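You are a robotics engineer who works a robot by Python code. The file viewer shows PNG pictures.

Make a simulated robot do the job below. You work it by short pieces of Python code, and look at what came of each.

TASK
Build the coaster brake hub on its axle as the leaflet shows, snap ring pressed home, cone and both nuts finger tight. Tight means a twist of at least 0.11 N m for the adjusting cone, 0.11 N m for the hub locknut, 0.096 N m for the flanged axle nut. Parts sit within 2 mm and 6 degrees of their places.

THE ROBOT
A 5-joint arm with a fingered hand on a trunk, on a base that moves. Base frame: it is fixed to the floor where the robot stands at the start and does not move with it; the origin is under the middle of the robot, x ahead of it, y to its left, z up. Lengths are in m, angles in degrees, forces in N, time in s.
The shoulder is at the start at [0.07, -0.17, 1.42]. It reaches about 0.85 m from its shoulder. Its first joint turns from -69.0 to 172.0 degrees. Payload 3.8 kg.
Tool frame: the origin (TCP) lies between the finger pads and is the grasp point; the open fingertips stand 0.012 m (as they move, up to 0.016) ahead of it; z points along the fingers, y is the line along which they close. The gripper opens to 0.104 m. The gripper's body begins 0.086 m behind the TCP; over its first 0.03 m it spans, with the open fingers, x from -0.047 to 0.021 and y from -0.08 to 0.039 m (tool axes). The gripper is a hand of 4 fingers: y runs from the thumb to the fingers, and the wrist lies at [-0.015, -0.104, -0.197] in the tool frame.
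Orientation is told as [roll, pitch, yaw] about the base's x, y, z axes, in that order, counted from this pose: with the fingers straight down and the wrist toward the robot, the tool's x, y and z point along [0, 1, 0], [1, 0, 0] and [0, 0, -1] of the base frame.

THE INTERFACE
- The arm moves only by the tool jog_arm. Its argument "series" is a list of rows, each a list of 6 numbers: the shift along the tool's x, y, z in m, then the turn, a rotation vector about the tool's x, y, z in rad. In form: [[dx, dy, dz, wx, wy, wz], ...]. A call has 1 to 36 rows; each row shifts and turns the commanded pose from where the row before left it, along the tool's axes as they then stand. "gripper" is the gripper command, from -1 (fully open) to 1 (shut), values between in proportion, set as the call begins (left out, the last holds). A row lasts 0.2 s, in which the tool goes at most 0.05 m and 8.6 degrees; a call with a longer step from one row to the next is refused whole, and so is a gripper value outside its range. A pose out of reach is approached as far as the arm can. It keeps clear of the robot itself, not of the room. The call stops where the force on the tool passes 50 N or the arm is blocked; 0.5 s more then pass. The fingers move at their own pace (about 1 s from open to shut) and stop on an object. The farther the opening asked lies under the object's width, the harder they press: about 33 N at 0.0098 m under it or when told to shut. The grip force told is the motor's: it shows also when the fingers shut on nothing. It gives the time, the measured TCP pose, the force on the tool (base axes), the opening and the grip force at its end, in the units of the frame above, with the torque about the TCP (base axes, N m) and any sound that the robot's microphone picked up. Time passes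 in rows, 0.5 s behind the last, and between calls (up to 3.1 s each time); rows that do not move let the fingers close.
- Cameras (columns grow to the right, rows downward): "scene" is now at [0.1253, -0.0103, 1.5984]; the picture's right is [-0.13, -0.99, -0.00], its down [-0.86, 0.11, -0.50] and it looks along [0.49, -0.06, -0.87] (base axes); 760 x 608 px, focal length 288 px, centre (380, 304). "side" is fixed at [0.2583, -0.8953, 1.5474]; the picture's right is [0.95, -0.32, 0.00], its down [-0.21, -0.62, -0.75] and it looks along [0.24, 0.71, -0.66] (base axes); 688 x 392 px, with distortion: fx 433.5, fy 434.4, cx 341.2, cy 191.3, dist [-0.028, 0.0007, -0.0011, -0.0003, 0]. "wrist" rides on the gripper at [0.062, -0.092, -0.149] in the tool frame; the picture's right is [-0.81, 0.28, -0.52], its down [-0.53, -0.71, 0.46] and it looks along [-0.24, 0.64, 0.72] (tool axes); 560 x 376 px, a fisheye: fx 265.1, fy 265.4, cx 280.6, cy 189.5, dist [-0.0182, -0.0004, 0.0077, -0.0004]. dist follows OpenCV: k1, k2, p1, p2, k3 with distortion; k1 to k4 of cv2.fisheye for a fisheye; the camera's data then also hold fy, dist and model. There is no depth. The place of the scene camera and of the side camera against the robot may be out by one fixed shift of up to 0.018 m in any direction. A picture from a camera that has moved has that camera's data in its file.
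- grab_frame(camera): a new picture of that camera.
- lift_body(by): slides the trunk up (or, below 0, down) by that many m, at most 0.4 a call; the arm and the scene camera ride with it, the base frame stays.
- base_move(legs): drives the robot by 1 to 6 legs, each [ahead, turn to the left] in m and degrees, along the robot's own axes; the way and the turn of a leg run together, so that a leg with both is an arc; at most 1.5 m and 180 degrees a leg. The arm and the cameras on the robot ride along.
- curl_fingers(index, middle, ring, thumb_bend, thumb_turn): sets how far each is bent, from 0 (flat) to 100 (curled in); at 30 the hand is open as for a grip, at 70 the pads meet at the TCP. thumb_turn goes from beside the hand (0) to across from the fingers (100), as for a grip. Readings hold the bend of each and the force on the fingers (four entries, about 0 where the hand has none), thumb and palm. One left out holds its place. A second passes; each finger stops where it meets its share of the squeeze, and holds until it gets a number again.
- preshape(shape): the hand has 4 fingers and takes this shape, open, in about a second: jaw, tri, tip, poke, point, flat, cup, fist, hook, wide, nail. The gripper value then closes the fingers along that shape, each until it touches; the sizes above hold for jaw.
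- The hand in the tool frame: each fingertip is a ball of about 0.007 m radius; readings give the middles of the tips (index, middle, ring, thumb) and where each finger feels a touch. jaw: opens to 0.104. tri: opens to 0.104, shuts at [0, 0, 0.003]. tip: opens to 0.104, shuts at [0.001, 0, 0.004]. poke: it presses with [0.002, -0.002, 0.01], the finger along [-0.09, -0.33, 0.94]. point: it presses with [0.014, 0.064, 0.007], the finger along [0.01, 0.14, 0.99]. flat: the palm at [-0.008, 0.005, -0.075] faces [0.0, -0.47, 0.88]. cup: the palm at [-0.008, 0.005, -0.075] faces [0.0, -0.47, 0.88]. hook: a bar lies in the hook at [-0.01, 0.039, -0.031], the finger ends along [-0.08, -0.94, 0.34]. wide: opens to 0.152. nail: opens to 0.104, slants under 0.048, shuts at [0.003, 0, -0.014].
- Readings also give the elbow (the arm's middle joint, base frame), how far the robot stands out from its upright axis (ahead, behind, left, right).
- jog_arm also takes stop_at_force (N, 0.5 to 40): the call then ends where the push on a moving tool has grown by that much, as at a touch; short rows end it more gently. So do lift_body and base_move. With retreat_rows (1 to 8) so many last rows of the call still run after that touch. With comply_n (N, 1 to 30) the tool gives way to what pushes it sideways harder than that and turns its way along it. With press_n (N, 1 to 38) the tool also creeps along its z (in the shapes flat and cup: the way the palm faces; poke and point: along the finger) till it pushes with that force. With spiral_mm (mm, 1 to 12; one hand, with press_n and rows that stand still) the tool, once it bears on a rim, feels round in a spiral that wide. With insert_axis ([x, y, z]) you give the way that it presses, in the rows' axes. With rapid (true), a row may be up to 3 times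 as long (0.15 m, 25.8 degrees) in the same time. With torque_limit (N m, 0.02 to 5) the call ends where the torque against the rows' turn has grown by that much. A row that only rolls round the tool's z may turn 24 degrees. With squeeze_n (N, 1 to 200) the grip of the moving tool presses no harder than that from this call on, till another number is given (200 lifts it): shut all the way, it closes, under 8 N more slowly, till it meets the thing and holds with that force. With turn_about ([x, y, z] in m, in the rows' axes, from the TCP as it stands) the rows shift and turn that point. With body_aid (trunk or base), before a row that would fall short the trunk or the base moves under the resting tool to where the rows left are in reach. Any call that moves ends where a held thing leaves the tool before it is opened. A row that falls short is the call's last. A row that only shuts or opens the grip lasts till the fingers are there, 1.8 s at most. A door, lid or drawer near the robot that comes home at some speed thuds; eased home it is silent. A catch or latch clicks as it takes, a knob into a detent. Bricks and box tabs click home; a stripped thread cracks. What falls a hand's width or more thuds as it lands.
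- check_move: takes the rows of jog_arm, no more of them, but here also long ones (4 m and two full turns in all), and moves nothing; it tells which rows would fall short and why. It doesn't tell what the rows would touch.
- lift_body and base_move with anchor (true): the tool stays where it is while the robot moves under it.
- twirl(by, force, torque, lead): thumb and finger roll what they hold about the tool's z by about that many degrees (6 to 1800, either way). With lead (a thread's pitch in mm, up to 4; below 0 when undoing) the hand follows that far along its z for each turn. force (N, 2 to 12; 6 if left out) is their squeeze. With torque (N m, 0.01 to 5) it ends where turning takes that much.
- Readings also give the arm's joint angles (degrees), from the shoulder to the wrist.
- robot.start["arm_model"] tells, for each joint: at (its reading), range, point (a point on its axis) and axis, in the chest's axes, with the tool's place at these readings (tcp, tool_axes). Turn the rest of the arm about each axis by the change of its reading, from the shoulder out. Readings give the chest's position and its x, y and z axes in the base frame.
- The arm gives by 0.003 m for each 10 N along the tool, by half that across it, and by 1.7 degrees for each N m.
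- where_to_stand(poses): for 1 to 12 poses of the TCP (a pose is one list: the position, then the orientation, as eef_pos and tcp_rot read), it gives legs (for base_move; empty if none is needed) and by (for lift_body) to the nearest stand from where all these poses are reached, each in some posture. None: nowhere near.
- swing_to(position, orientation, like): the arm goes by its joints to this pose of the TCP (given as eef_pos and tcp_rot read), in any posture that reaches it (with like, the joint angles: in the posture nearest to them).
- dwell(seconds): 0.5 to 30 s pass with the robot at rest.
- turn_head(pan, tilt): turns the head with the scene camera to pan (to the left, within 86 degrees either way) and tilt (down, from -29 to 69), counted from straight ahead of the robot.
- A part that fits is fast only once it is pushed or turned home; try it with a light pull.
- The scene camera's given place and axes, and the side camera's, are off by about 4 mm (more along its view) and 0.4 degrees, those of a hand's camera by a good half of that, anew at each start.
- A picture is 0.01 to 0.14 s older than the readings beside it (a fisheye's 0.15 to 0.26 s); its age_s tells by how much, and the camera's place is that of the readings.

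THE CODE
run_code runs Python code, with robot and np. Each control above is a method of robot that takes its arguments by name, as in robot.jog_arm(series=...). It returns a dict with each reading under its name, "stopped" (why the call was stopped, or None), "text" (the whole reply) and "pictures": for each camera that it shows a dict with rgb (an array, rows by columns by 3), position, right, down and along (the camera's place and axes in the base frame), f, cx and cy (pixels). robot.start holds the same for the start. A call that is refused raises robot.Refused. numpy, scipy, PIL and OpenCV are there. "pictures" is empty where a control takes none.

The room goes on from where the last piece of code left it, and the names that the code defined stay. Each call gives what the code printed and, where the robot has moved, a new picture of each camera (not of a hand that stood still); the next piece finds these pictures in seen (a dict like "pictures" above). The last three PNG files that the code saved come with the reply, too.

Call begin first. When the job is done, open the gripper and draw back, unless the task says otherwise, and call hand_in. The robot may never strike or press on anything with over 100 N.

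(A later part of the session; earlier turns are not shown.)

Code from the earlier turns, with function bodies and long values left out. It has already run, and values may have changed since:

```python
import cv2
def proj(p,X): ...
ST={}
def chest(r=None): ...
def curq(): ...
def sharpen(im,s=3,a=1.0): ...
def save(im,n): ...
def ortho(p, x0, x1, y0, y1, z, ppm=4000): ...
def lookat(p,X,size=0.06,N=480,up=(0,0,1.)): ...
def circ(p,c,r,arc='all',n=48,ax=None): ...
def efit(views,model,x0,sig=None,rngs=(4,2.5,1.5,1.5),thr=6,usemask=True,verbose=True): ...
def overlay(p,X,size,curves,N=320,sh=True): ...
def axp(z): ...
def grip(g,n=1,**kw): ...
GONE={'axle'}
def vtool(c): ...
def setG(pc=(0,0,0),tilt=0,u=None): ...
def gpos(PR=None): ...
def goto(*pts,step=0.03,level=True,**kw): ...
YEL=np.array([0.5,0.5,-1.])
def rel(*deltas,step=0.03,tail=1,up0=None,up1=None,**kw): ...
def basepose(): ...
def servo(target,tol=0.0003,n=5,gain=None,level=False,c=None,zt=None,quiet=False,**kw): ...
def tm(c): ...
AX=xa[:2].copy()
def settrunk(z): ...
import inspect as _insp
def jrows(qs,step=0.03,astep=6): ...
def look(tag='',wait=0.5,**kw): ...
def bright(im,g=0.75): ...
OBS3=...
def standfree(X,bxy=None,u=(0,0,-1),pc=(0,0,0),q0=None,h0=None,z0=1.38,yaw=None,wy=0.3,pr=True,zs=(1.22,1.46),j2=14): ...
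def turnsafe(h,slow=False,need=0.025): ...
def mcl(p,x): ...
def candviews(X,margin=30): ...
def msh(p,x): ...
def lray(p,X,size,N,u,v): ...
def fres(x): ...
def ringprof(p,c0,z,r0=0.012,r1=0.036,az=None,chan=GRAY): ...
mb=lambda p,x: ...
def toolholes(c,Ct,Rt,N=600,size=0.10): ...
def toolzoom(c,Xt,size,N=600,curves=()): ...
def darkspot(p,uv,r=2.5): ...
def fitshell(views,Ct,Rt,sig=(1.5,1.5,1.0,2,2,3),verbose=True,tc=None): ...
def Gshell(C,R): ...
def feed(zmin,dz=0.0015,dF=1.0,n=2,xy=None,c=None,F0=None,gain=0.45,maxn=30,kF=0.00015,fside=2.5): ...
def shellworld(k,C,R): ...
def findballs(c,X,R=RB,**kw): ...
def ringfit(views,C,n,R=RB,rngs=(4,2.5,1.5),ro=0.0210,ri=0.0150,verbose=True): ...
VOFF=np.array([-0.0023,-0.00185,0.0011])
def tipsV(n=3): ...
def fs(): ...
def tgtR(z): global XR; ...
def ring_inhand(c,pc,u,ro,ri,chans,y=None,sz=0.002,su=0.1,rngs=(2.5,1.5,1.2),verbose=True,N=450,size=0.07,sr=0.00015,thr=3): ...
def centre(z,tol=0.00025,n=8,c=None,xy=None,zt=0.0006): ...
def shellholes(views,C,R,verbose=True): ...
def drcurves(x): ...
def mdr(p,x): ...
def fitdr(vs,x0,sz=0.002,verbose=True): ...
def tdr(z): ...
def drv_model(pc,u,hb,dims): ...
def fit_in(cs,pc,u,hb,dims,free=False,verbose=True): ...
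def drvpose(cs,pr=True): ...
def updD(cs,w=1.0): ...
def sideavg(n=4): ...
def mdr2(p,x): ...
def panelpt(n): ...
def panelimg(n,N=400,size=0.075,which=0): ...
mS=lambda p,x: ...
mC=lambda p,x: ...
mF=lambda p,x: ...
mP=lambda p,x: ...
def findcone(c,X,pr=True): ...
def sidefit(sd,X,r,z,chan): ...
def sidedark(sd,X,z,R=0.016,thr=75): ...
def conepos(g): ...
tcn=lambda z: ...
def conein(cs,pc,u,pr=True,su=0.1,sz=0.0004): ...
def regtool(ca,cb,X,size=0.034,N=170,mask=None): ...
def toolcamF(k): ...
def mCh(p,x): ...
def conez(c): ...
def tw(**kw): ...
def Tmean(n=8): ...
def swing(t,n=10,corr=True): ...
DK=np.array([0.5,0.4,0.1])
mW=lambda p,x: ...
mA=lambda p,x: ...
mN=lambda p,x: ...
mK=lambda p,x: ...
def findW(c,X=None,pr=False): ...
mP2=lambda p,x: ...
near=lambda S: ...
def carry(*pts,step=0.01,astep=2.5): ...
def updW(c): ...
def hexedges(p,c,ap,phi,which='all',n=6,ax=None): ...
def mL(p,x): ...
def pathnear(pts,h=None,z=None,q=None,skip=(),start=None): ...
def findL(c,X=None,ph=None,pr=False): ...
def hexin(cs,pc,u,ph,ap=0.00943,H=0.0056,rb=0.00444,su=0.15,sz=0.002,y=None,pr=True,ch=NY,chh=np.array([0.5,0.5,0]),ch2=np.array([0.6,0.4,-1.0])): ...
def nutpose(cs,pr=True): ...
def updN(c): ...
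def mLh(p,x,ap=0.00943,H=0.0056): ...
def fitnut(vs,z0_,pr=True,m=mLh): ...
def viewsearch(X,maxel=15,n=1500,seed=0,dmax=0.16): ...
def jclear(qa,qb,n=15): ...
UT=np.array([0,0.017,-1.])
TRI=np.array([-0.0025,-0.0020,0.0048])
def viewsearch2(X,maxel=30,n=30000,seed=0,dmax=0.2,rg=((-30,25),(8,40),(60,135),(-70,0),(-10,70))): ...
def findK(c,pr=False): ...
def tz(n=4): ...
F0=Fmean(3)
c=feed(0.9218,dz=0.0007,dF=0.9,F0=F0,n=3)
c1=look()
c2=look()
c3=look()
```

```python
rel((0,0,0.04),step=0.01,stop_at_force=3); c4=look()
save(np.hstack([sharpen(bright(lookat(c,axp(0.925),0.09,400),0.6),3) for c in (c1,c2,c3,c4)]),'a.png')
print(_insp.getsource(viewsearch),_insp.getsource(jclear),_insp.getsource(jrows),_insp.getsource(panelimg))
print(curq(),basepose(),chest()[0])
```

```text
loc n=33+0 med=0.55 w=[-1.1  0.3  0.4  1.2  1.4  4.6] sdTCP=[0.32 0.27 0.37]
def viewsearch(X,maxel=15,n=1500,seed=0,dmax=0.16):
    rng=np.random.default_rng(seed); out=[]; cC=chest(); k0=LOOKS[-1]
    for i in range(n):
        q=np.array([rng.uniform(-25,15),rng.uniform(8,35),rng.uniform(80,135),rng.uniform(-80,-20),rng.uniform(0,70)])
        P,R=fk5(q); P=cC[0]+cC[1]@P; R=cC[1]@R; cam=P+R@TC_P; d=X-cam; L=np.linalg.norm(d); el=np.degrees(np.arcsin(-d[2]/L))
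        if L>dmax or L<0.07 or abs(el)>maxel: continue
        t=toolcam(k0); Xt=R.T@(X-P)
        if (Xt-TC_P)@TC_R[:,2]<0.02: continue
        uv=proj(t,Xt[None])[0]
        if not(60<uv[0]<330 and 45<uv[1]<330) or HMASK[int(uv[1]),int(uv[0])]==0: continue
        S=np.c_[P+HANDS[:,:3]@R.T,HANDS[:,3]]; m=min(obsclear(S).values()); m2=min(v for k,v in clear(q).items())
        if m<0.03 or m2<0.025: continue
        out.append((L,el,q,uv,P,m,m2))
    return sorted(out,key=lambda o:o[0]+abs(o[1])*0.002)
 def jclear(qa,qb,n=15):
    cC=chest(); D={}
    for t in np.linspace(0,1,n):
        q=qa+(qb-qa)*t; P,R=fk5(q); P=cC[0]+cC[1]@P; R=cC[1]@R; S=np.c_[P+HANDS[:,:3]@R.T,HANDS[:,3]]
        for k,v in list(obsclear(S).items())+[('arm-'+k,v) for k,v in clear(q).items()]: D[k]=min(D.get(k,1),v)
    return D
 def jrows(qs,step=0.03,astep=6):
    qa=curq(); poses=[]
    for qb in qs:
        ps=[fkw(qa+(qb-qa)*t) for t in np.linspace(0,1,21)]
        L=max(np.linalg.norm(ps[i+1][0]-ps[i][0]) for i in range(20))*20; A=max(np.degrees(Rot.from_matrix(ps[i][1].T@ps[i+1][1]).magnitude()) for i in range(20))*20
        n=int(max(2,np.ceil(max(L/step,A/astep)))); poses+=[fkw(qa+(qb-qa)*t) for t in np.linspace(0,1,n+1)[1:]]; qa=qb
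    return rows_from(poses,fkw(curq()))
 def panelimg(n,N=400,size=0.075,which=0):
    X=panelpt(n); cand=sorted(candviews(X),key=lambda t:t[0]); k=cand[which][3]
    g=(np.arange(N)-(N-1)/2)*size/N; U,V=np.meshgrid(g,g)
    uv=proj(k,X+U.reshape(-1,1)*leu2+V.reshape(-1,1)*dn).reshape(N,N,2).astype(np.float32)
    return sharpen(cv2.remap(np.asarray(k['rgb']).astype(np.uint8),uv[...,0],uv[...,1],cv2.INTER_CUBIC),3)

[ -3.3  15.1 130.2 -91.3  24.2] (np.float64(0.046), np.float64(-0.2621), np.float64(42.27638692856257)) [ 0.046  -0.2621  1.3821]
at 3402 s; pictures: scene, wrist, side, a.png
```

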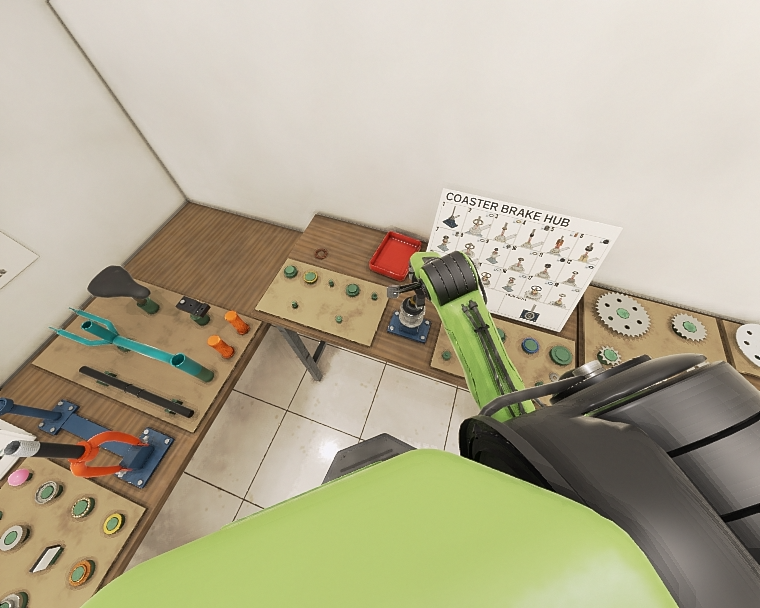

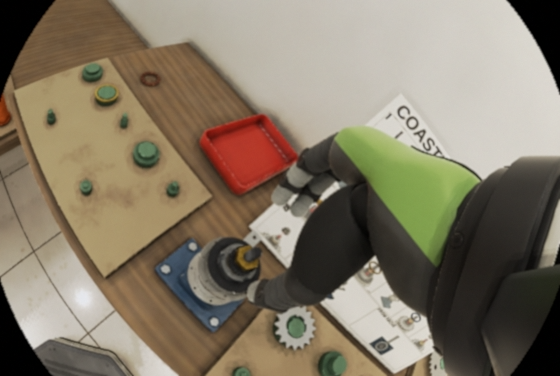

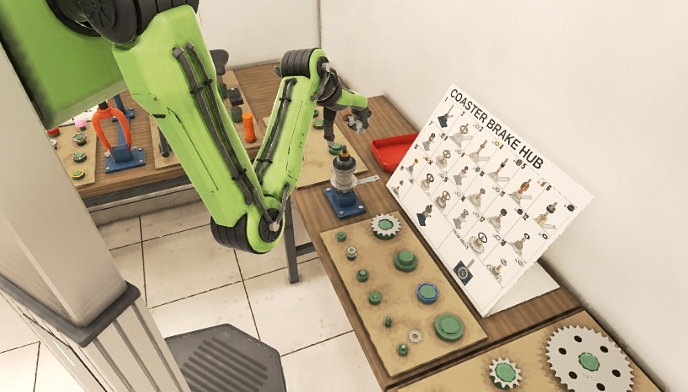

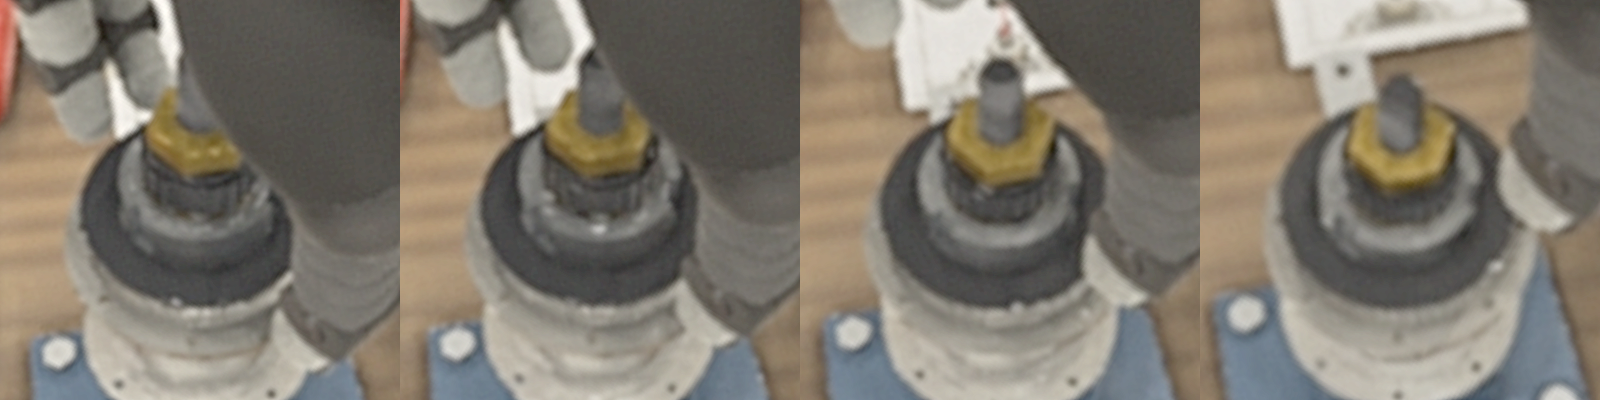

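```python
o=viewsearch(axp(0.927),n=4000,maxel=15,dmax=0.15)
for L,el,q,uv,P,m,m2 in o[:8]:
    D=jclear(curq(),q); k=min(D,key=D.get)
    print(round(L,3),round(el,1),np.round(q),np.round(uv),np.round(P,3),round(m,3),round(m2,3),k,round(D[k],3))
save(np.hstack([panelimg(n) for n in (14,15,16,17)]),'a.png')
save(np.hstack([panelimg(n) for n in (18,19,20)]),'b.png')
```

```text
at 3402 s; pictures: a.png, b.png
```

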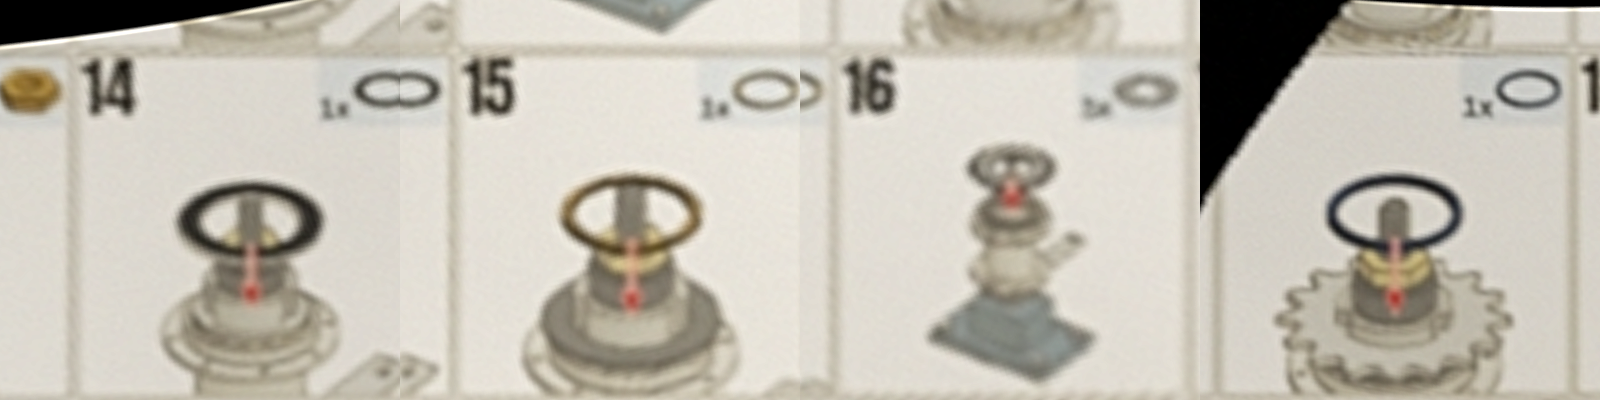

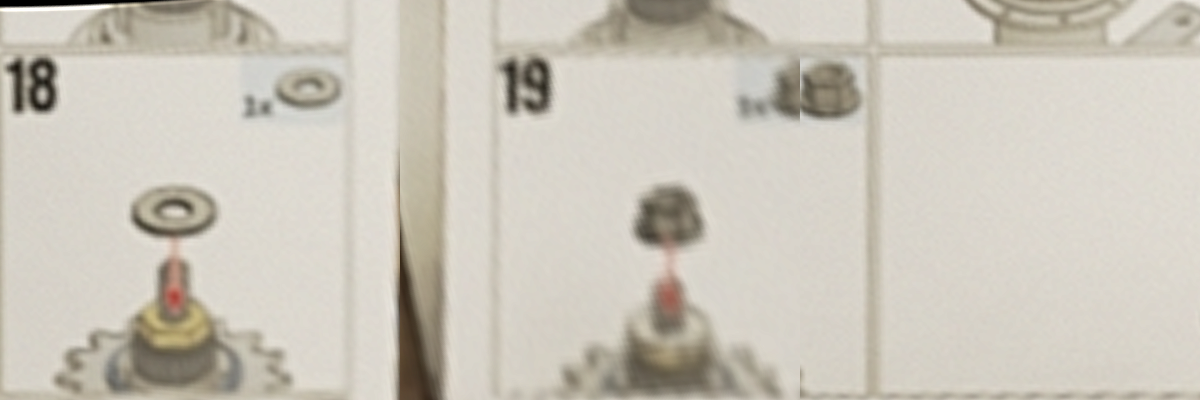

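```python
setG(TRI,u=UT)
print(gpos())
for pts in ([(0.51,-0.20,0.995),(0.51,-0.215,0.945),(0.53,-0.225,0.915)],[(0.56,-0.21,0.995),(0.56,-0.215,0.94),(0.565,-0.215,0.90)]):
    pathnear(pts); print()
```

```text
(array([ 0.5242, -0.151 ,  0.9937]), array([-0.0055,  0.0071,  1.    ]))
[ 0.51  -0.2    0.995] q [-11.  23. 136. -93.  38.] yaw 15 cond 4.3 err 0.0 {}
[ 0.51  -0.215  0.945] q [-18.  24. 130. -80.  40.] yaw 17 cond 4.3 err 0.0 {}
[ 0.53  -0.225  0.915] q [-18.  26. 123. -73.  42.] yaw 15 cond 4.2 err 0.0 {}

[ 0.56  -0.21   0.995] q [ -5.  27. 129. -95.  47.] yaw 5 cond 4.0 err 0.0 {}
[ 0.56  -0.215  0.94 ] q [-10.  26. 122. -81.  45.] yaw 9 cond 4.0 err 0.0 {}
[ 0.565 -0.215  0.9  ] q [-12.  25. 115. -71.  42.] yaw 13 cond 3.9 err 0.0 {}
at 3402 s; pictures: none, as the robot has not moved
```

```python
V=[]
for X in [(0.51,-0.20,0.995),(0.51,-0.215,0.945),(0.53,-0.225,0.915)]:
    goto(X,step=0.02,stop_at_force=4); V.append(look())
save(np.hstack([sharpen(bright(lookat(c,axp(0.928),0.08,500),0.6),3) for c in V]),'a.png')
```

```text
loc n=35+0 med=0.55 w=[-0.6  0.5 -0.9  1.2  2.8  1. ] sdTCP=[0.21 0.2  0.24]
 loc n=57+11 med=0.36 w=[-0.5  0.2  0.   0.6  1.6  3.7] sdTCP=[0.12 0.12 0.2 ]
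 loc n=88+21 med=0.38 w=[ 0.7  1.3 -0.2  1.5  2.   1.9] sdTCP=[0.07 0.07 0.13]
at 3411 s; pictures: scene, wrist, side, a.png
```

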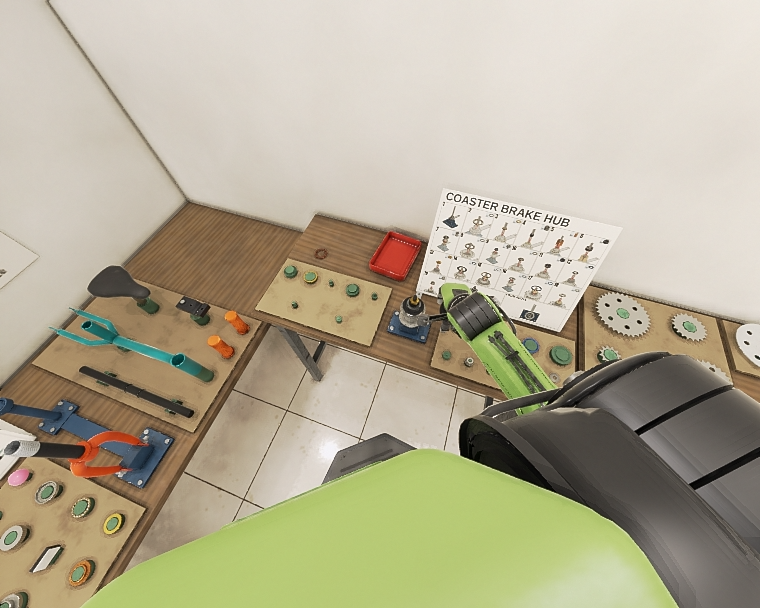

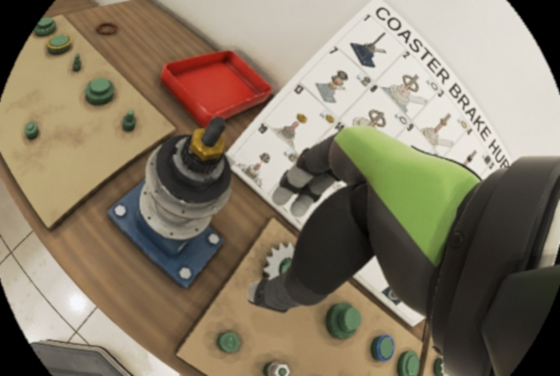

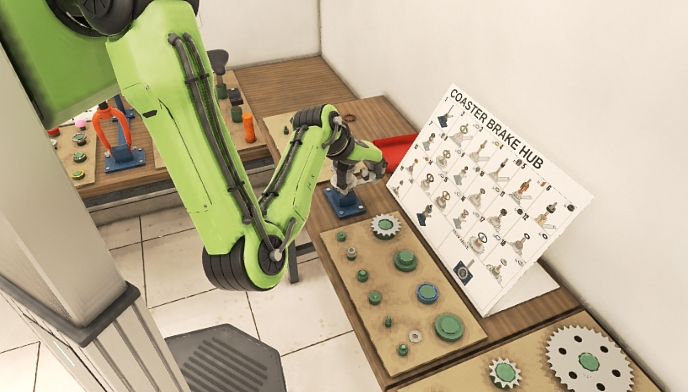

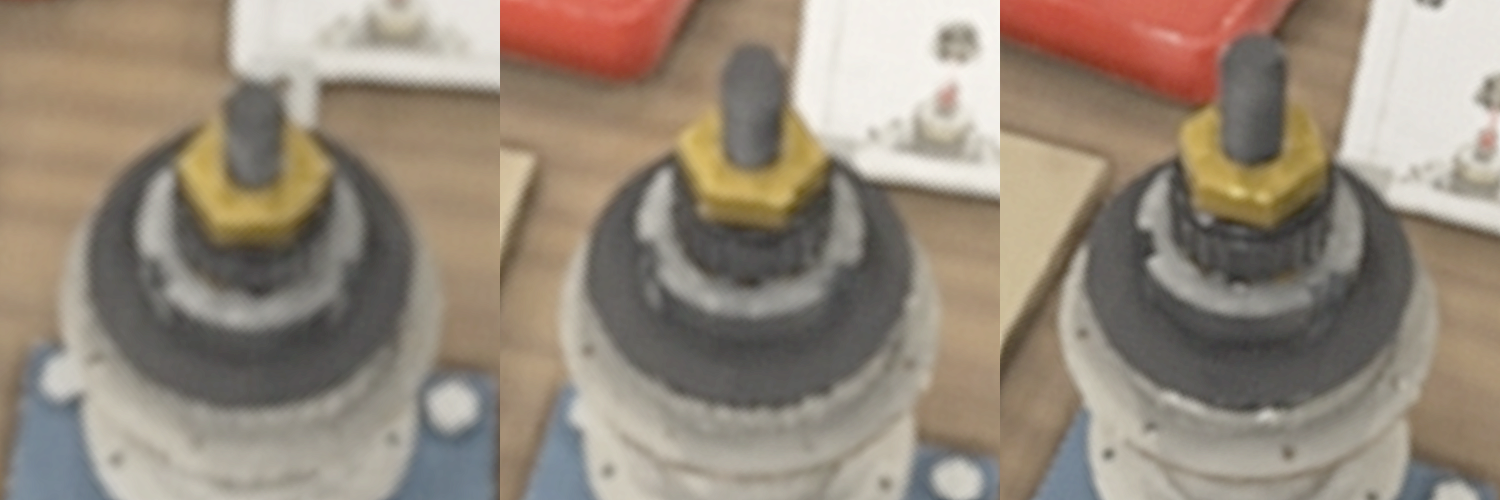

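```python
vs=[c3,c4]+V
def mcap(p,x):
    ax=np.array([x[4]*100,x[5]*100,1.]); ax/=np.linalg.norm(ax)
    return [(circ(p,x[:3],x[3],(100,260),ax=ax),DK),(circ(p,x[:3]-ax*x[6],x[3],(-80,80),ax=ax),DK)]
x=efit([tm(k) for k in vs],mcap,[AX[0],AX[1],0.9245,0.0267,0,0,0.002],sig=[.0005,.0005,.002,.0003,.0005,.0005,.001],rngs=(2.5,1.5,1.2),thr=3)
print('tilt deg',np.degrees(x[4:6]*100))
def unwrap(p,c,r0,r1,z,na=720,nr=60):
    a=np.radians(np.arange(na)*360/na); r=np.linspace(r1,r0,nr); A,Rr=np.meshgrid(a,r)
    X=np.c_[c[0]+(Rr*np.cos(A)).ravel(),c[1]+(Rr*np.sin(A)).ravel(),np.full(A.size,z)]
    uv=proj(p,X).reshape(nr,na,2).astype(np.float32)
    return cv2.remap(np.asarray(p['rgb']).astype(np.uint8),uv[...,0],uv[...,1],cv2.INTER_CUBIC)
def ticks(im,na):
    im=np.ascontiguousarray(im)
    for d in range(0,360,10):
        x_=int(d*na/360); cv2.line(im,(x_,0),(x_,10 if d%30 else 20),(255,0,255),1)
        if d%30==0: cv2.putText(im,str(d),(x_+2,18),0,0.4,(255,255,0),1)
    return im
save(np.vstack([ticks(sharpen(bright(unwrap(k,AX,0.011,0.021,0.935,1440,100),0.6),4),1440) for k in [c1,c2]+vs]),'a.png')
save(np.hstack([sharpen(bright(ortho(k,AX[0]-.025,AX[0]+.025,AX[1]-.025,AX[1]+.025,0.935,8000),0.6),4) for k in [c4]+V]),'b.png')
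```

```text
fit [ 523.54 -147.14  923.84   26.54   -0.1    -0.02    1.69] sd [0.15 0.05 0.31 0.07 0.12 0.05 0.63] n 170/210 med 0.19px
tilt deg [-0.5664 -0.0951]
at 3411 s; pictures: a.png, b.png
```

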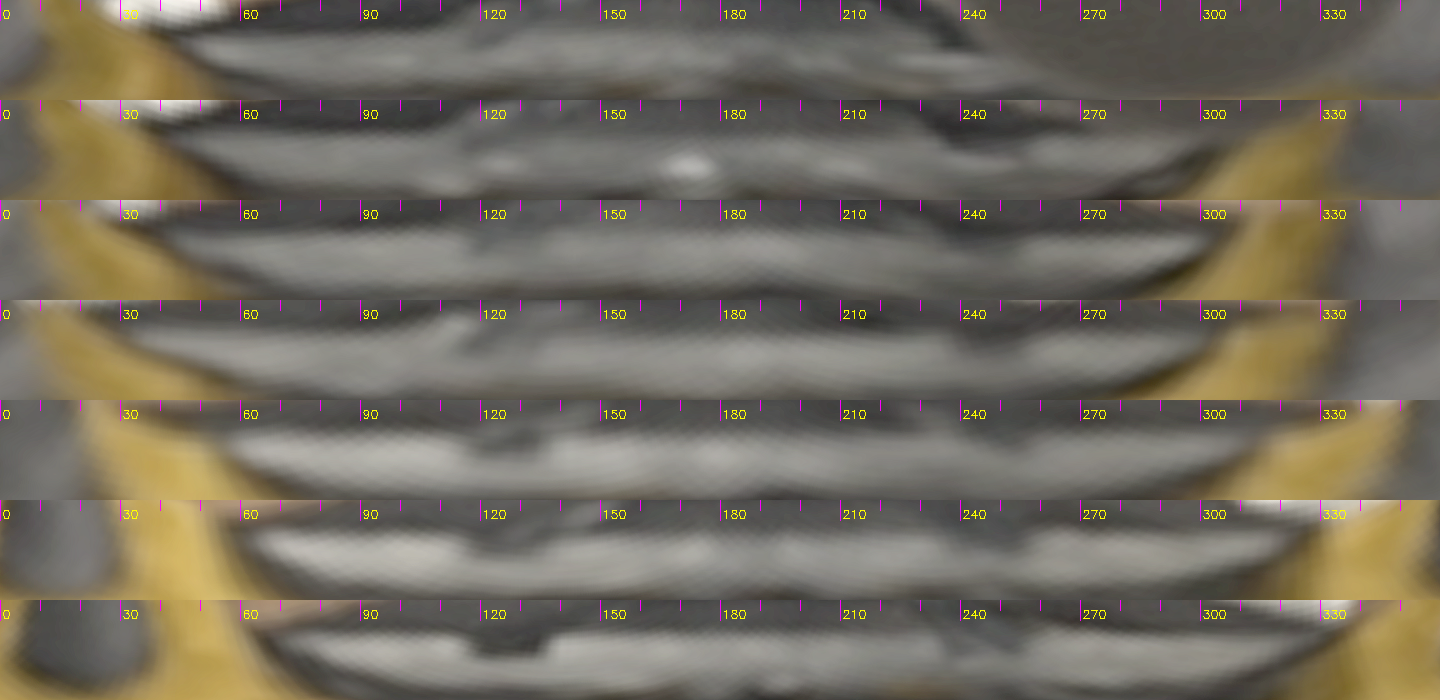

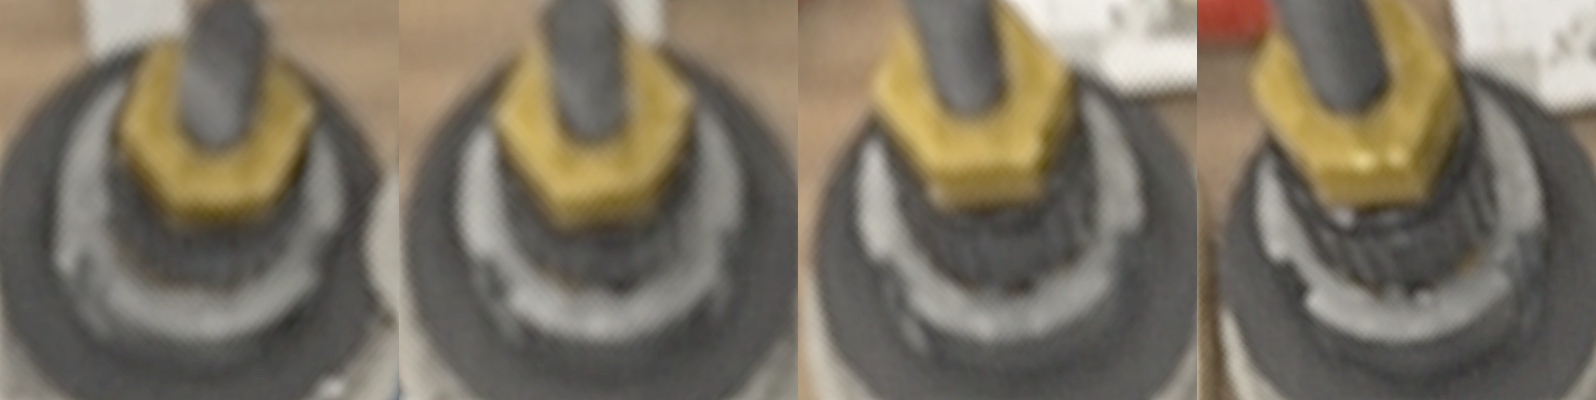

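```python
SLOT=6.5
goto((0.51,-0.215,0.96),(0.50,-0.20,1.02),step=0.025,stop_at_force=5)
XS=np.array([0.561,0.187,0.8226])
for z0 in (1.30,1.34,1.38):
    q,h,z=standfree(XS,pc=TRI,u=UT,z0=z0)
for yw in (20,30,40,50):
    q,h,z=standfree(XS,pc=TRI,u=UT,yaw=yw)
print(OBS3.keys() if isinstance(OBS3,dict) else OBS3)
print(GONE)
```

```text
[0.561 0.187 0.823] cost 2.7 q [ 11.  28.  77. -63.  49.] h 81.9 z 1.336 yaw 33.2 cond 4.6 {}
[0.561 0.187 0.823] cost 2.6 q [ 12.  28.  77. -63.  49.] h 81.6 z 1.337 yaw 33.7 cond 4.6 {}
[0.561 0.187 0.823] cost 2.7 q [ 12.  28.  77. -62.  48.] h 81.3 z 1.337 yaw 34.0 cond 4.6 {}
[0.561 0.187 0.823] cost 2.9 q [  7.  35.  81. -73.  68.] h 88.2 z 1.322 yaw 20.4 cond 4.8 {}
[0.561 0.187 0.823] cost 2.7 q [ 10.  31.  79. -65.  55.] h 83.8 z 1.333 yaw 30.1 cond 4.6 {}
[0.561 0.187 0.823] cost 2.7 q [ 16.  22.  73. -58.  36.] h 76.2 z 1.343 yaw 39.7 cond 4.7 {}
[0.561 0.187 0.823] cost 3.7 q [ 23.  13.  67. -54.  20.] h 67.5 z 1.342 yaw 46.5 cond 4.9 {}
dict_keys(['pegW', 'pegS', 'pegB', 'driver', 'spacerP', 'brgAP', 'clutch', 'peg1', 'stand', 'tray', 'pegC', 'pegF', 'flnut', 'pegBS', 'pegL', 'pegLW', 'pegAW', 'pegSh', 'pegN', 'pegK', 'sprocket', 'locknut'])
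{'brgS', 'shoe1', 'axle', 'brass', 'clutch', 'lockw', 'cone', 'driver', 'cap', 'brgB', 'shoe2', 'locknut', 'shoe3', 'spring', 'brgA', 'shell'}
at 3416 s; pictures: scene, wrist, side
```

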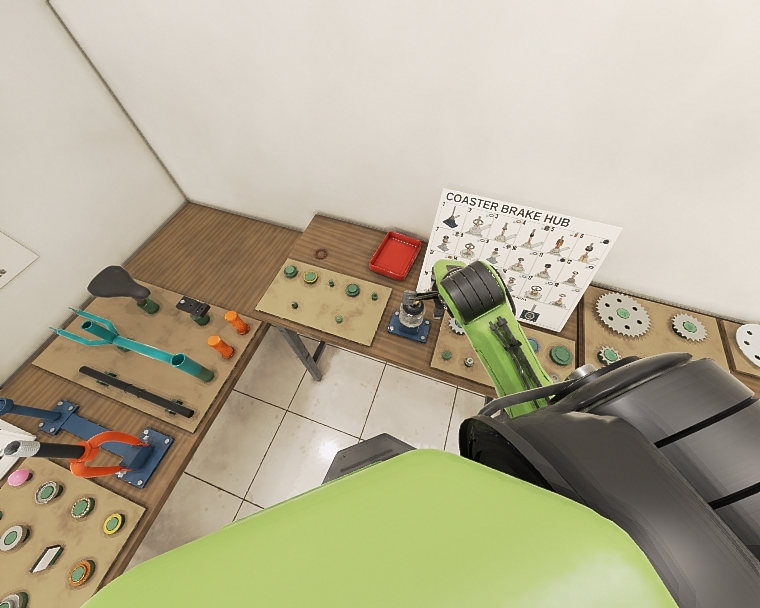

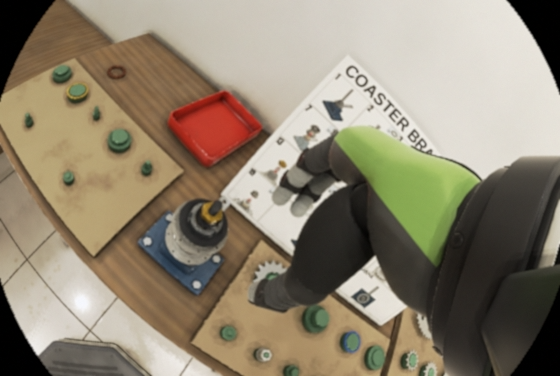

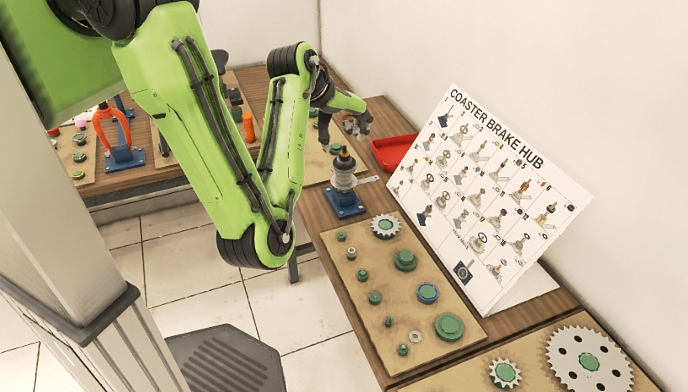

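```python
print(OBS3['spacerP'],OBS3['pegS'],OBS3['pegB'],OBS3['brgAP'],OBS3['sprocket'],OBS3['locknut'])
goto((0.50,-0.19,1.035),step=0.025)
turnsafe(81)
print(basepose(),gpos())
settrunk(1.337)
print(gpos(),chest()[0])
pathnear([(0.54,0.15,0.95),(0.561,0.187,0.89),(0.561,0.187,0.84),(0.561,0.187,0.8226)])
```

```text
[(0.559, 0.185, 0.021, 0.8, 0.829)] [(0.5711, -0.0198, 0.0083, 0.8, 0.8216), (0.5711, -0.0198, 0.004, 0.8, 0.835)] [(0.5671, 0.0498, 0.0195, 0.8, 0.8216), (0.5671, 0.0498, 0.0123, 0.8, 0.8286)] [(0.5585, 0.2576, 0.021, 0.8, 0.829)] [(0.574, -0.279, 0.036, 0.8, 0.826)] [(0.52, -0.41, 0.011, 0.8, 0.816)]
turn clear 0.078
(np.float64(0.0456), np.float64(-0.2613), np.float64(81.48339947323046)) (array([0.3522, 0.0825, 1.0367]), array([-0.0007,  0.0021,  1.    ]))
(array([0.3525, 0.0828, 0.9924]), array([0.0017, 0.0025, 1.    ])) [ 0.0445 -0.2621  1.3408]
[0.54 0.15 0.95] q [ 11.  34. 103. -96.  63.] yaw 17 cond 4.3 err 0.0 {}
[0.561 0.187 0.89 ] q [ 13.  31.  87. -77.  53.] yaw 27 cond 4.2 err 0.0 {}
[0.561 0.187 0.84 ] q [ 12.  29.  79. -66.  50.] yaw 32 cond 4.5 err 0.0 {}
[0.561 0.187 0.823] q [ 12.  28.  76. -62.  48.] yaw 34 cond 4.6 err 0.0 {'spacerP': 4}
at 3420 s; pictures: scene, wrist, side
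```

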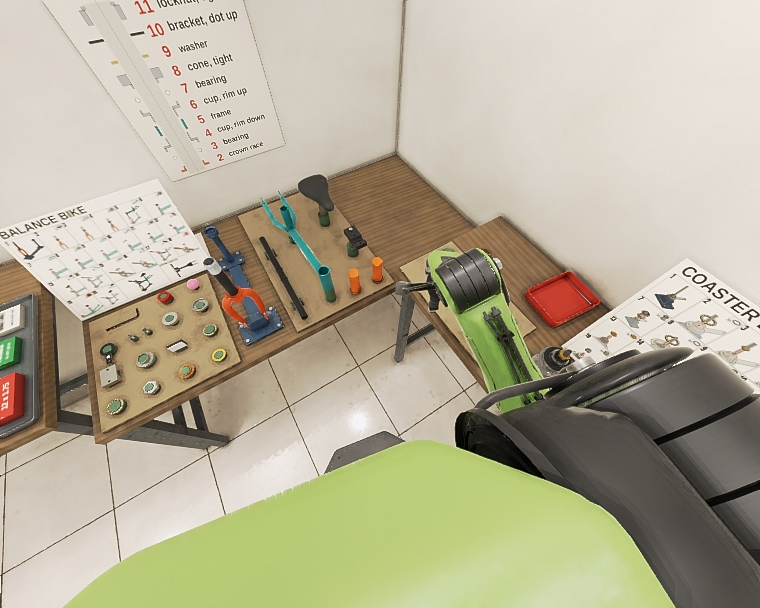

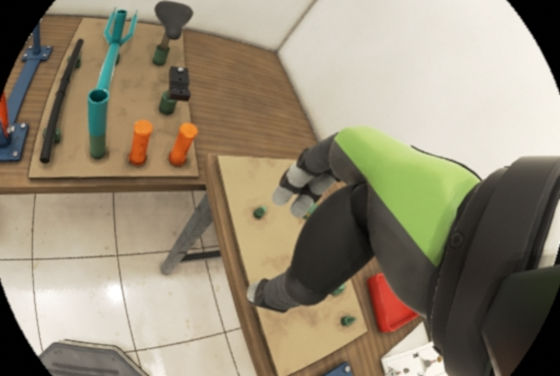

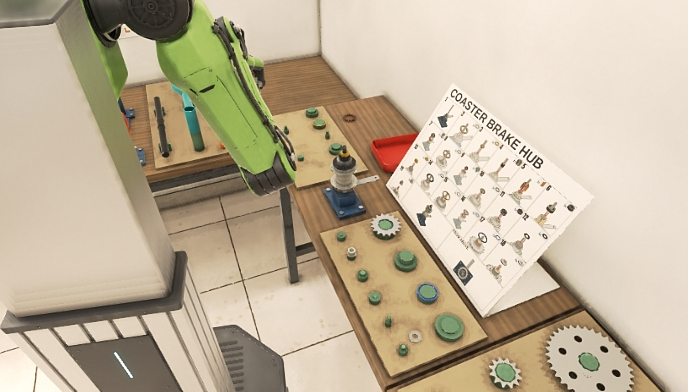

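```python
goto((0.54,0.15,0.95),(0.561,0.165,0.89),step=0.025,stop_at_force=6) if False else goto((0.54,0.15,0.95),(0.561,0.165,0.89),step=0.025)
VS=[look()]
goto((0.561,0.16,0.858),step=0.01); VS.append(look())
goto((0.561,0.187,0.858),step=0.01); VS.append(look())
save(np.hstack([sharpen(lookat(c,XS,0.07,500),3) for c in VS]),'a.png')
```

```text
loc n=6+14 med=0.13 w=[ 0.1  1.2 -0.5  1.2 -0.   2. ] sdTCP=[0.24 0.23 0.47]
 loc n=6+15 med=0.13 w=[ 0.5  0.5 -0.8  0.1 -0.2  0.6] sdTCP=[0.21 0.19 0.42]
 loc n=7+13 med=0.17 w=[ 0.   0.7 -0.3  0.6  0.4  1.4] sdTCP=[0.17 0.18 0.34]
at 3427 s; pictures: scene, wrist, side, a.png
```

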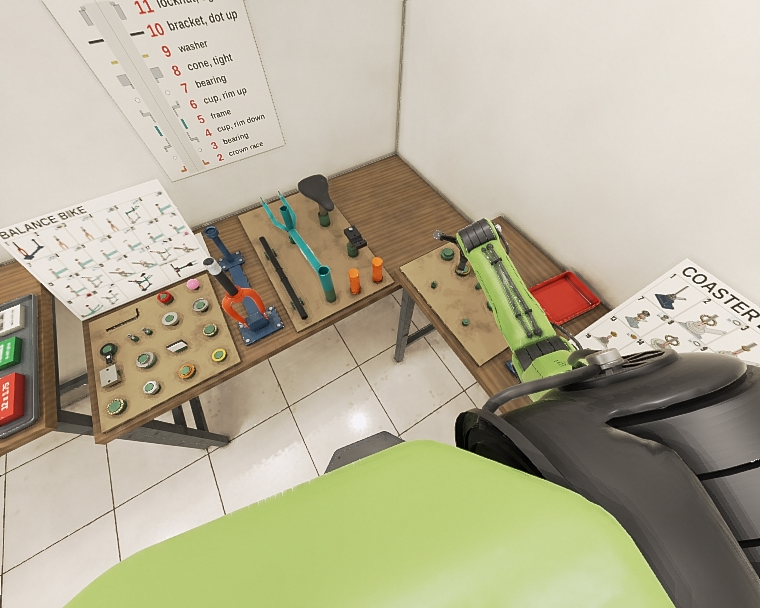

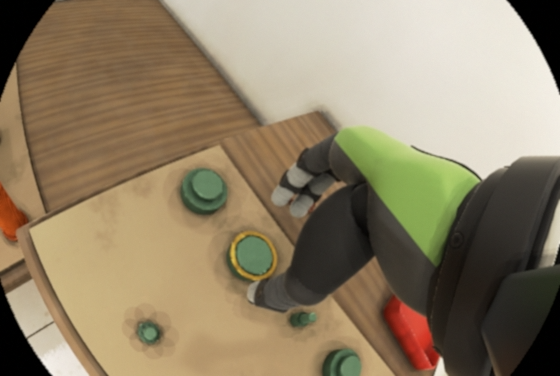

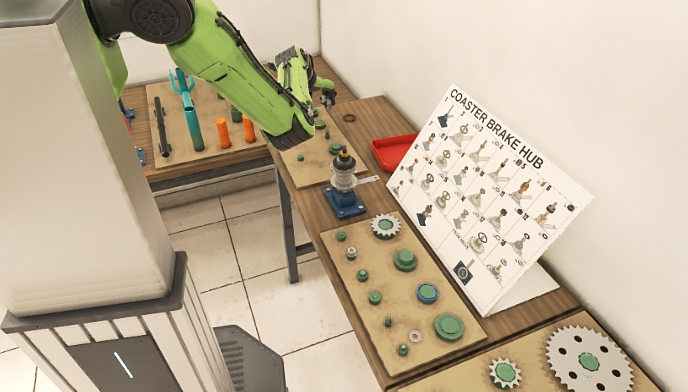

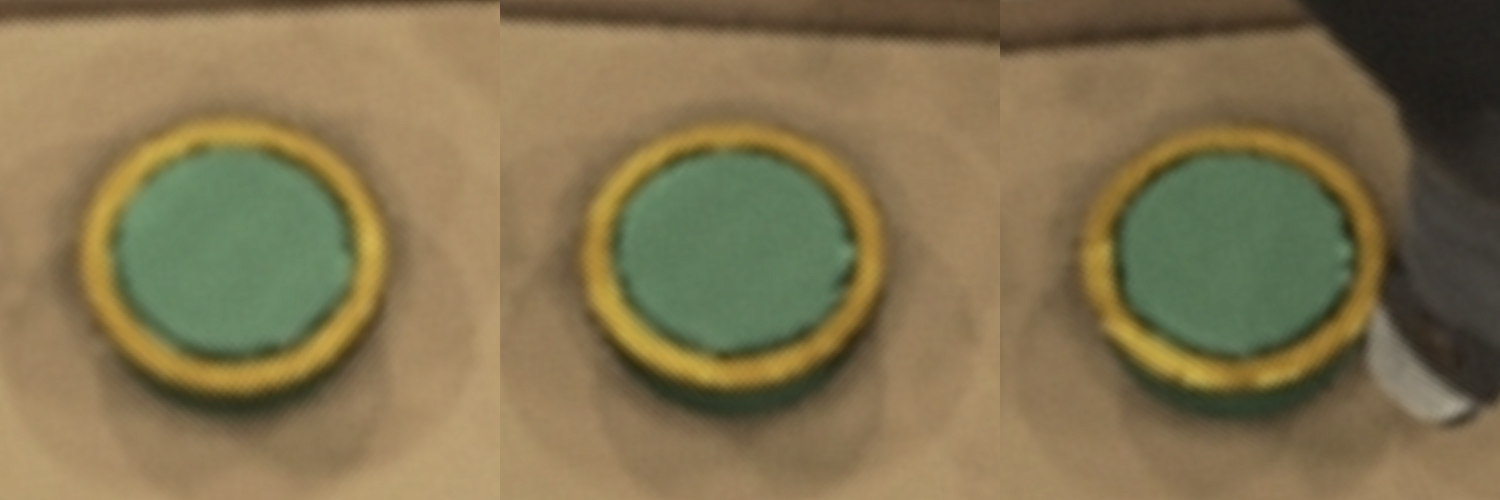

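```python
YB=np.array([-0.6,-0.4,0.5])  # darker/less yellow outside
def mS(p,x): # cx,cy,ztop,ro,ri,zbot,pegx,pegy,pegz,pegr
    return [(circ(p,x[:3],x[3],(100,260)),-YEL),(circ(p,np.r_[x[:2],x[5]],x[3],(-75,75)),np.array([-1.,0,0])),(circ(p,x[:3],x[4],(-90,90)),np.array([1.,0,0])),(circ(p,x[6:9],x[9],'all'),np.array([0.3,-0.7,-0.6]))]
x0=[0.561,0.189,0.8236,0.021,0.0175,0.8216,0.561,0.189,0.8245,0.016]
for k in VS:
    x=efit([tm(k)],mS,x0,sig=[.003,.003,.0003,.0005,.0005,.0001,.003,.003,.0003,.0005],rngs=(3.5,2.5,1.5,1.2),thr=3)
xS=efit([tm(k) for k in VS],mS,x,sig=[.003,.003,.001,.0005,.0005,.0003,.003,.003,.001,.0005],rngs=(2.5,1.5,1.2),thr=3)
save(np.hstack([overlay(k,xS[:3],0.06,[cv[0] for cv,ch in mS(k,xS)],500) for k in VS]),'a.png')
```

```text
fit [560.82 189.33 823.54  20.73  17.64 821.61 560.31 189.26 824.48  15.48] sd [0.11 0.06 0.27 0.08 0.08 0.1  0.17 0.07 0.3  0.06] n 113/113 med 0.11px
  fit [560.84 189.39 823.5   20.67  17.68 821.61 560.12 189.18 824.48  15.63] sd [0.12 0.06 0.26 0.09 0.09 0.1  0.19 0.08 0.3  0.06] n 113/113 med 0.14px
  fit [560.77 189.31 823.55  20.73  17.7  821.61 560.07 189.29 824.49  15.73] sd [0.12 0.06 0.27 0.09 0.08 0.1  0.2  0.07 0.3  0.06] n 107/113 med 0.13px
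  fit [560.88 189.35 823.33  20.76  17.66 821.64 560.53 189.26 823.85  15.66] sd [0.17 0.04 0.36 0.09 0.06 0.26 0.34 0.05 0.58 0.05] n 333/339 med 0.14px
at 3427 s; pictures: a.png
```

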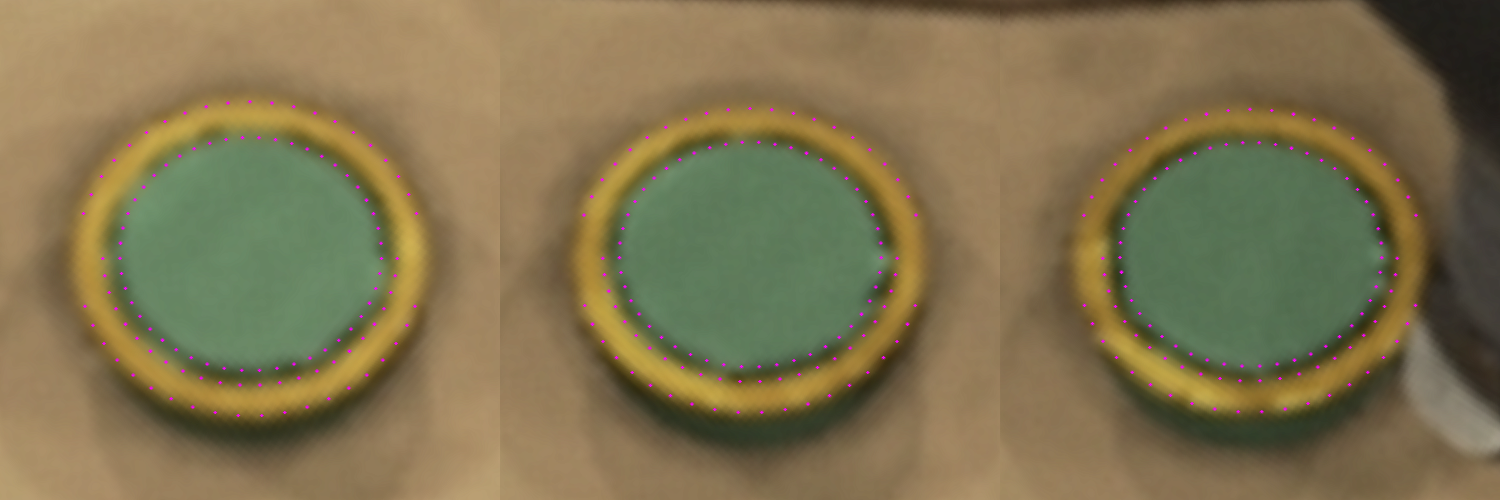

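```python
XS=np.array([0.5608,0.1893,0.8226])
for g in (0.1,0.2,0.3):
    grip(g,5); T=np.array(ST['fingertips'])+VOFF
    A=T[[0,1,3]]; s=np.linalg.solve(np.c_[2*A[:,:2],np.ones(3)],(A[:,:2]**2).sum(1))
    print(g,ST['opening'],np.round(T*1000,1).tolist(),'centre',np.round(s[:2]*1000,2),'r',round(np.sqrt(s[2]+s[:2]@s[:2])*1000,2))
grip(-0.05,4); print(ST['opening'])
```

```text
0.1 0.0469 [[7.5, 28.0, 5.1], [-11.2, 28.2, 5.1], [-27.4, -9.2, -54.2], [-2.5, -32.4, 3.6]] centre [-2.17 -1.43] r 31.02
0.2 0.0418 [[6.3, 26.4, 5.4], [-11.6, 25.8, 4.6], [-27.4, -9.2, -54.2], [-3.1, -30.8, 4.0]] centre [-1.72 -1.66] r 29.23
0.3 0.0367 [[7.4, 23.0, 5.4], [-11.4, 23.3, 4.6], [-27.3, -9.2, -55.3], [-2.5, -27.8, 4.5]] centre [-2.39 -1.46] r 26.39
0.0532
at 3433 s; pictures: scene, wrist, side
```

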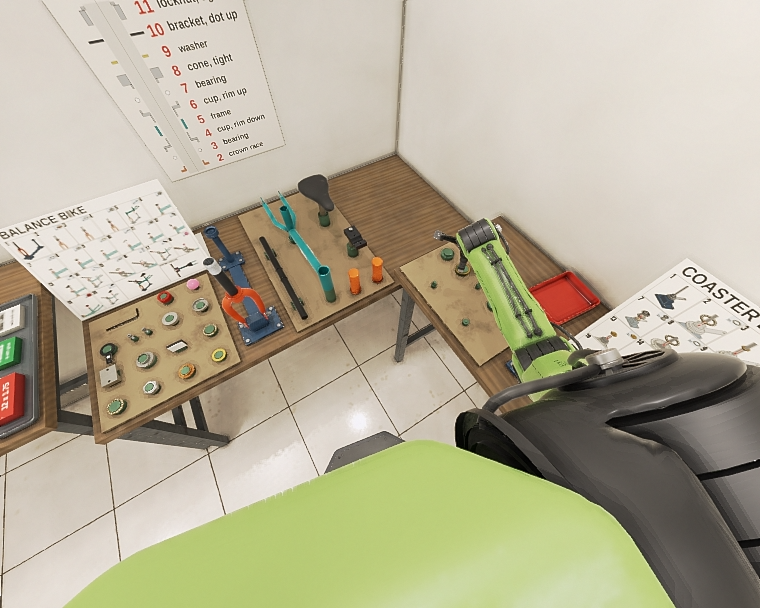

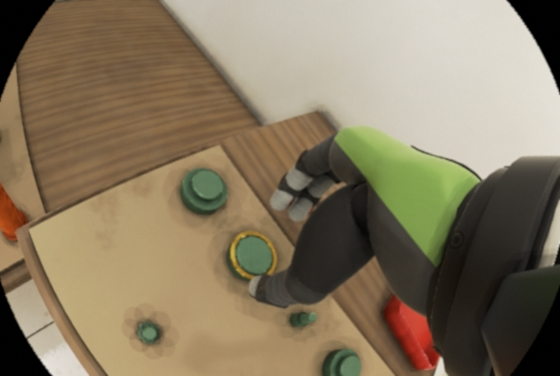

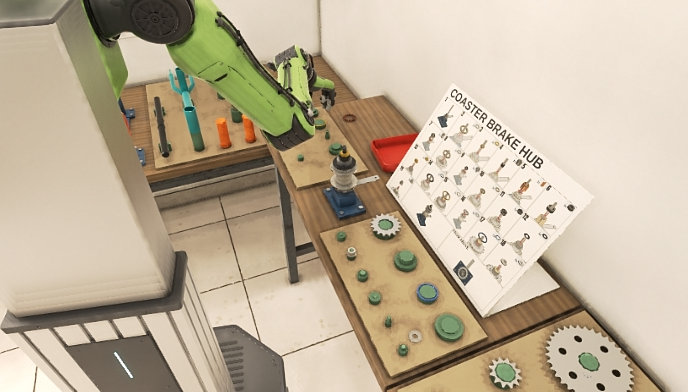

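```python
setG((-0.0022,-0.0017,0.0048),u=UT)
def findS(c,pr=False):
    x=efit([tm(c)],mS,xS,sig=[.002,.002,.0001,.0001,.0001,.0001,.002,.002,.0001,.0001],rngs=(2.5,1.5,1.2),thr=3,verbose=pr); return x
goto((XS[0],XS[1],0.836),step=0.008)
c=servo(lambda c:np.r_[findS(c)[:2],0.836],level=True,tol=0.0004)
rel((0,0,-0.011),step=0.003,stop_at_force=2)
c=servo(lambda c:np.r_[findS(c)[:2],0.8222],level=True,tol=0.0003,zt=0.0003,n=6)
findS(c,True)
save(sharpen(lookat(c,XS,0.09,600),3),'a.png')
```

```text
servo 0: err mm [ 0.21 -3.54 -1.28] tilt deg [ 0.07 -0.11] n 6 F [0.3, -1.2, 0.2] ('target', array([560.8, 189.3, 836. ]))
  servo 1: err mm [ 0.63 -0.86 -1.11] tilt deg [-0.09 -0.15] n 6 F [-0.2, -0.5, -0.1] ('target', array([560.9, 189.3, 836. ]))
  servo 2: err mm [ 0.09  0.52 -0.04] tilt deg [ 0.09 -0.1 ] n 6 F [-0.6, 0.3, 0.6] ('target', array([561.1, 189.3, 836. ]))
  servo 3: err mm [ 0.09 -0.78  0.06] tilt deg [ 0.12 -0.18] n 6 F [-0.6, 0.5, 0.7] ('target', array([560.9, 189.4, 836. ]))
  servo 4: err mm [ 0.57  0.13 -0.09] tilt deg [-0.07 -0.18] n 5 F [0.1, 0.2, -0.5] ('target', array([561.1, 189.3, 836. ]))
  servo 5: err mm [0.04 0.15 0.15] tilt deg [-0.07 -0.19] n 6 F [-0.2, -0.9, -0.4] ('target', array([560.9, 189.3, 836. ]))
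  servo 0: err mm [ 1.07  1.19 -3.09] tilt deg [ 0.12 -0.16] n 6 F [-0.4, 0.2, 0.4] ('target', array([561.2, 189.3, 822.2]))
  servo 1: err mm [0.34 0.2  0.21] tilt deg [ 0.06 -0.15] n 6 F [-0.9, 0.3, 0.4] ('target', array([561.2, 189.1, 822.2]))
  servo 2: err mm [-0.37 -0.46 -0.63] tilt deg [ 0.04 -0.18] n 6 F [-0.1, -0.7, 0.3] ('target', array([561.3, 189.2, 822.2]))
  servo 3: err mm [-0.43 -0.46 -0.49] tilt deg [ 0.07 -0.18] n 6 F [-0.2, -0.4, -0.2] ('target', array([561.2, 189.3, 822.2]))
  servo 4: err mm [-0.54 -0.56  0.67] tilt deg [-0.01 -0.15] n 6 F [-1.0, -0.2, -1.0] ('target', array([561.1, 189.3, 822.2]))
  servo 5: err mm [ 0.72 -0.16 -0.12] tilt deg [ 0.06 -0.15] n 6 F [0.0, -0.3, -0.3] ('target', array([561.2, 189.2, 822.2]))
  servo 6: err mm [-0.53  0.14  0.53] tilt deg [ 0.07 -0.27] n 6 F [0.5, 0.2, -0.2] ('target', array([560.9, 189.2, 822.2]))
  fit [560.86 189.23 823.29  20.7   17.74 821.67 560.14 189.26 823.87  15.93] sd [0.08 0.06 0.09 0.06 0.06 0.1  0.11 0.08 0.1  0.05] n 100/113 med 0.20px
at 3448 s; pictures: scene, wrist, side, a.png
```

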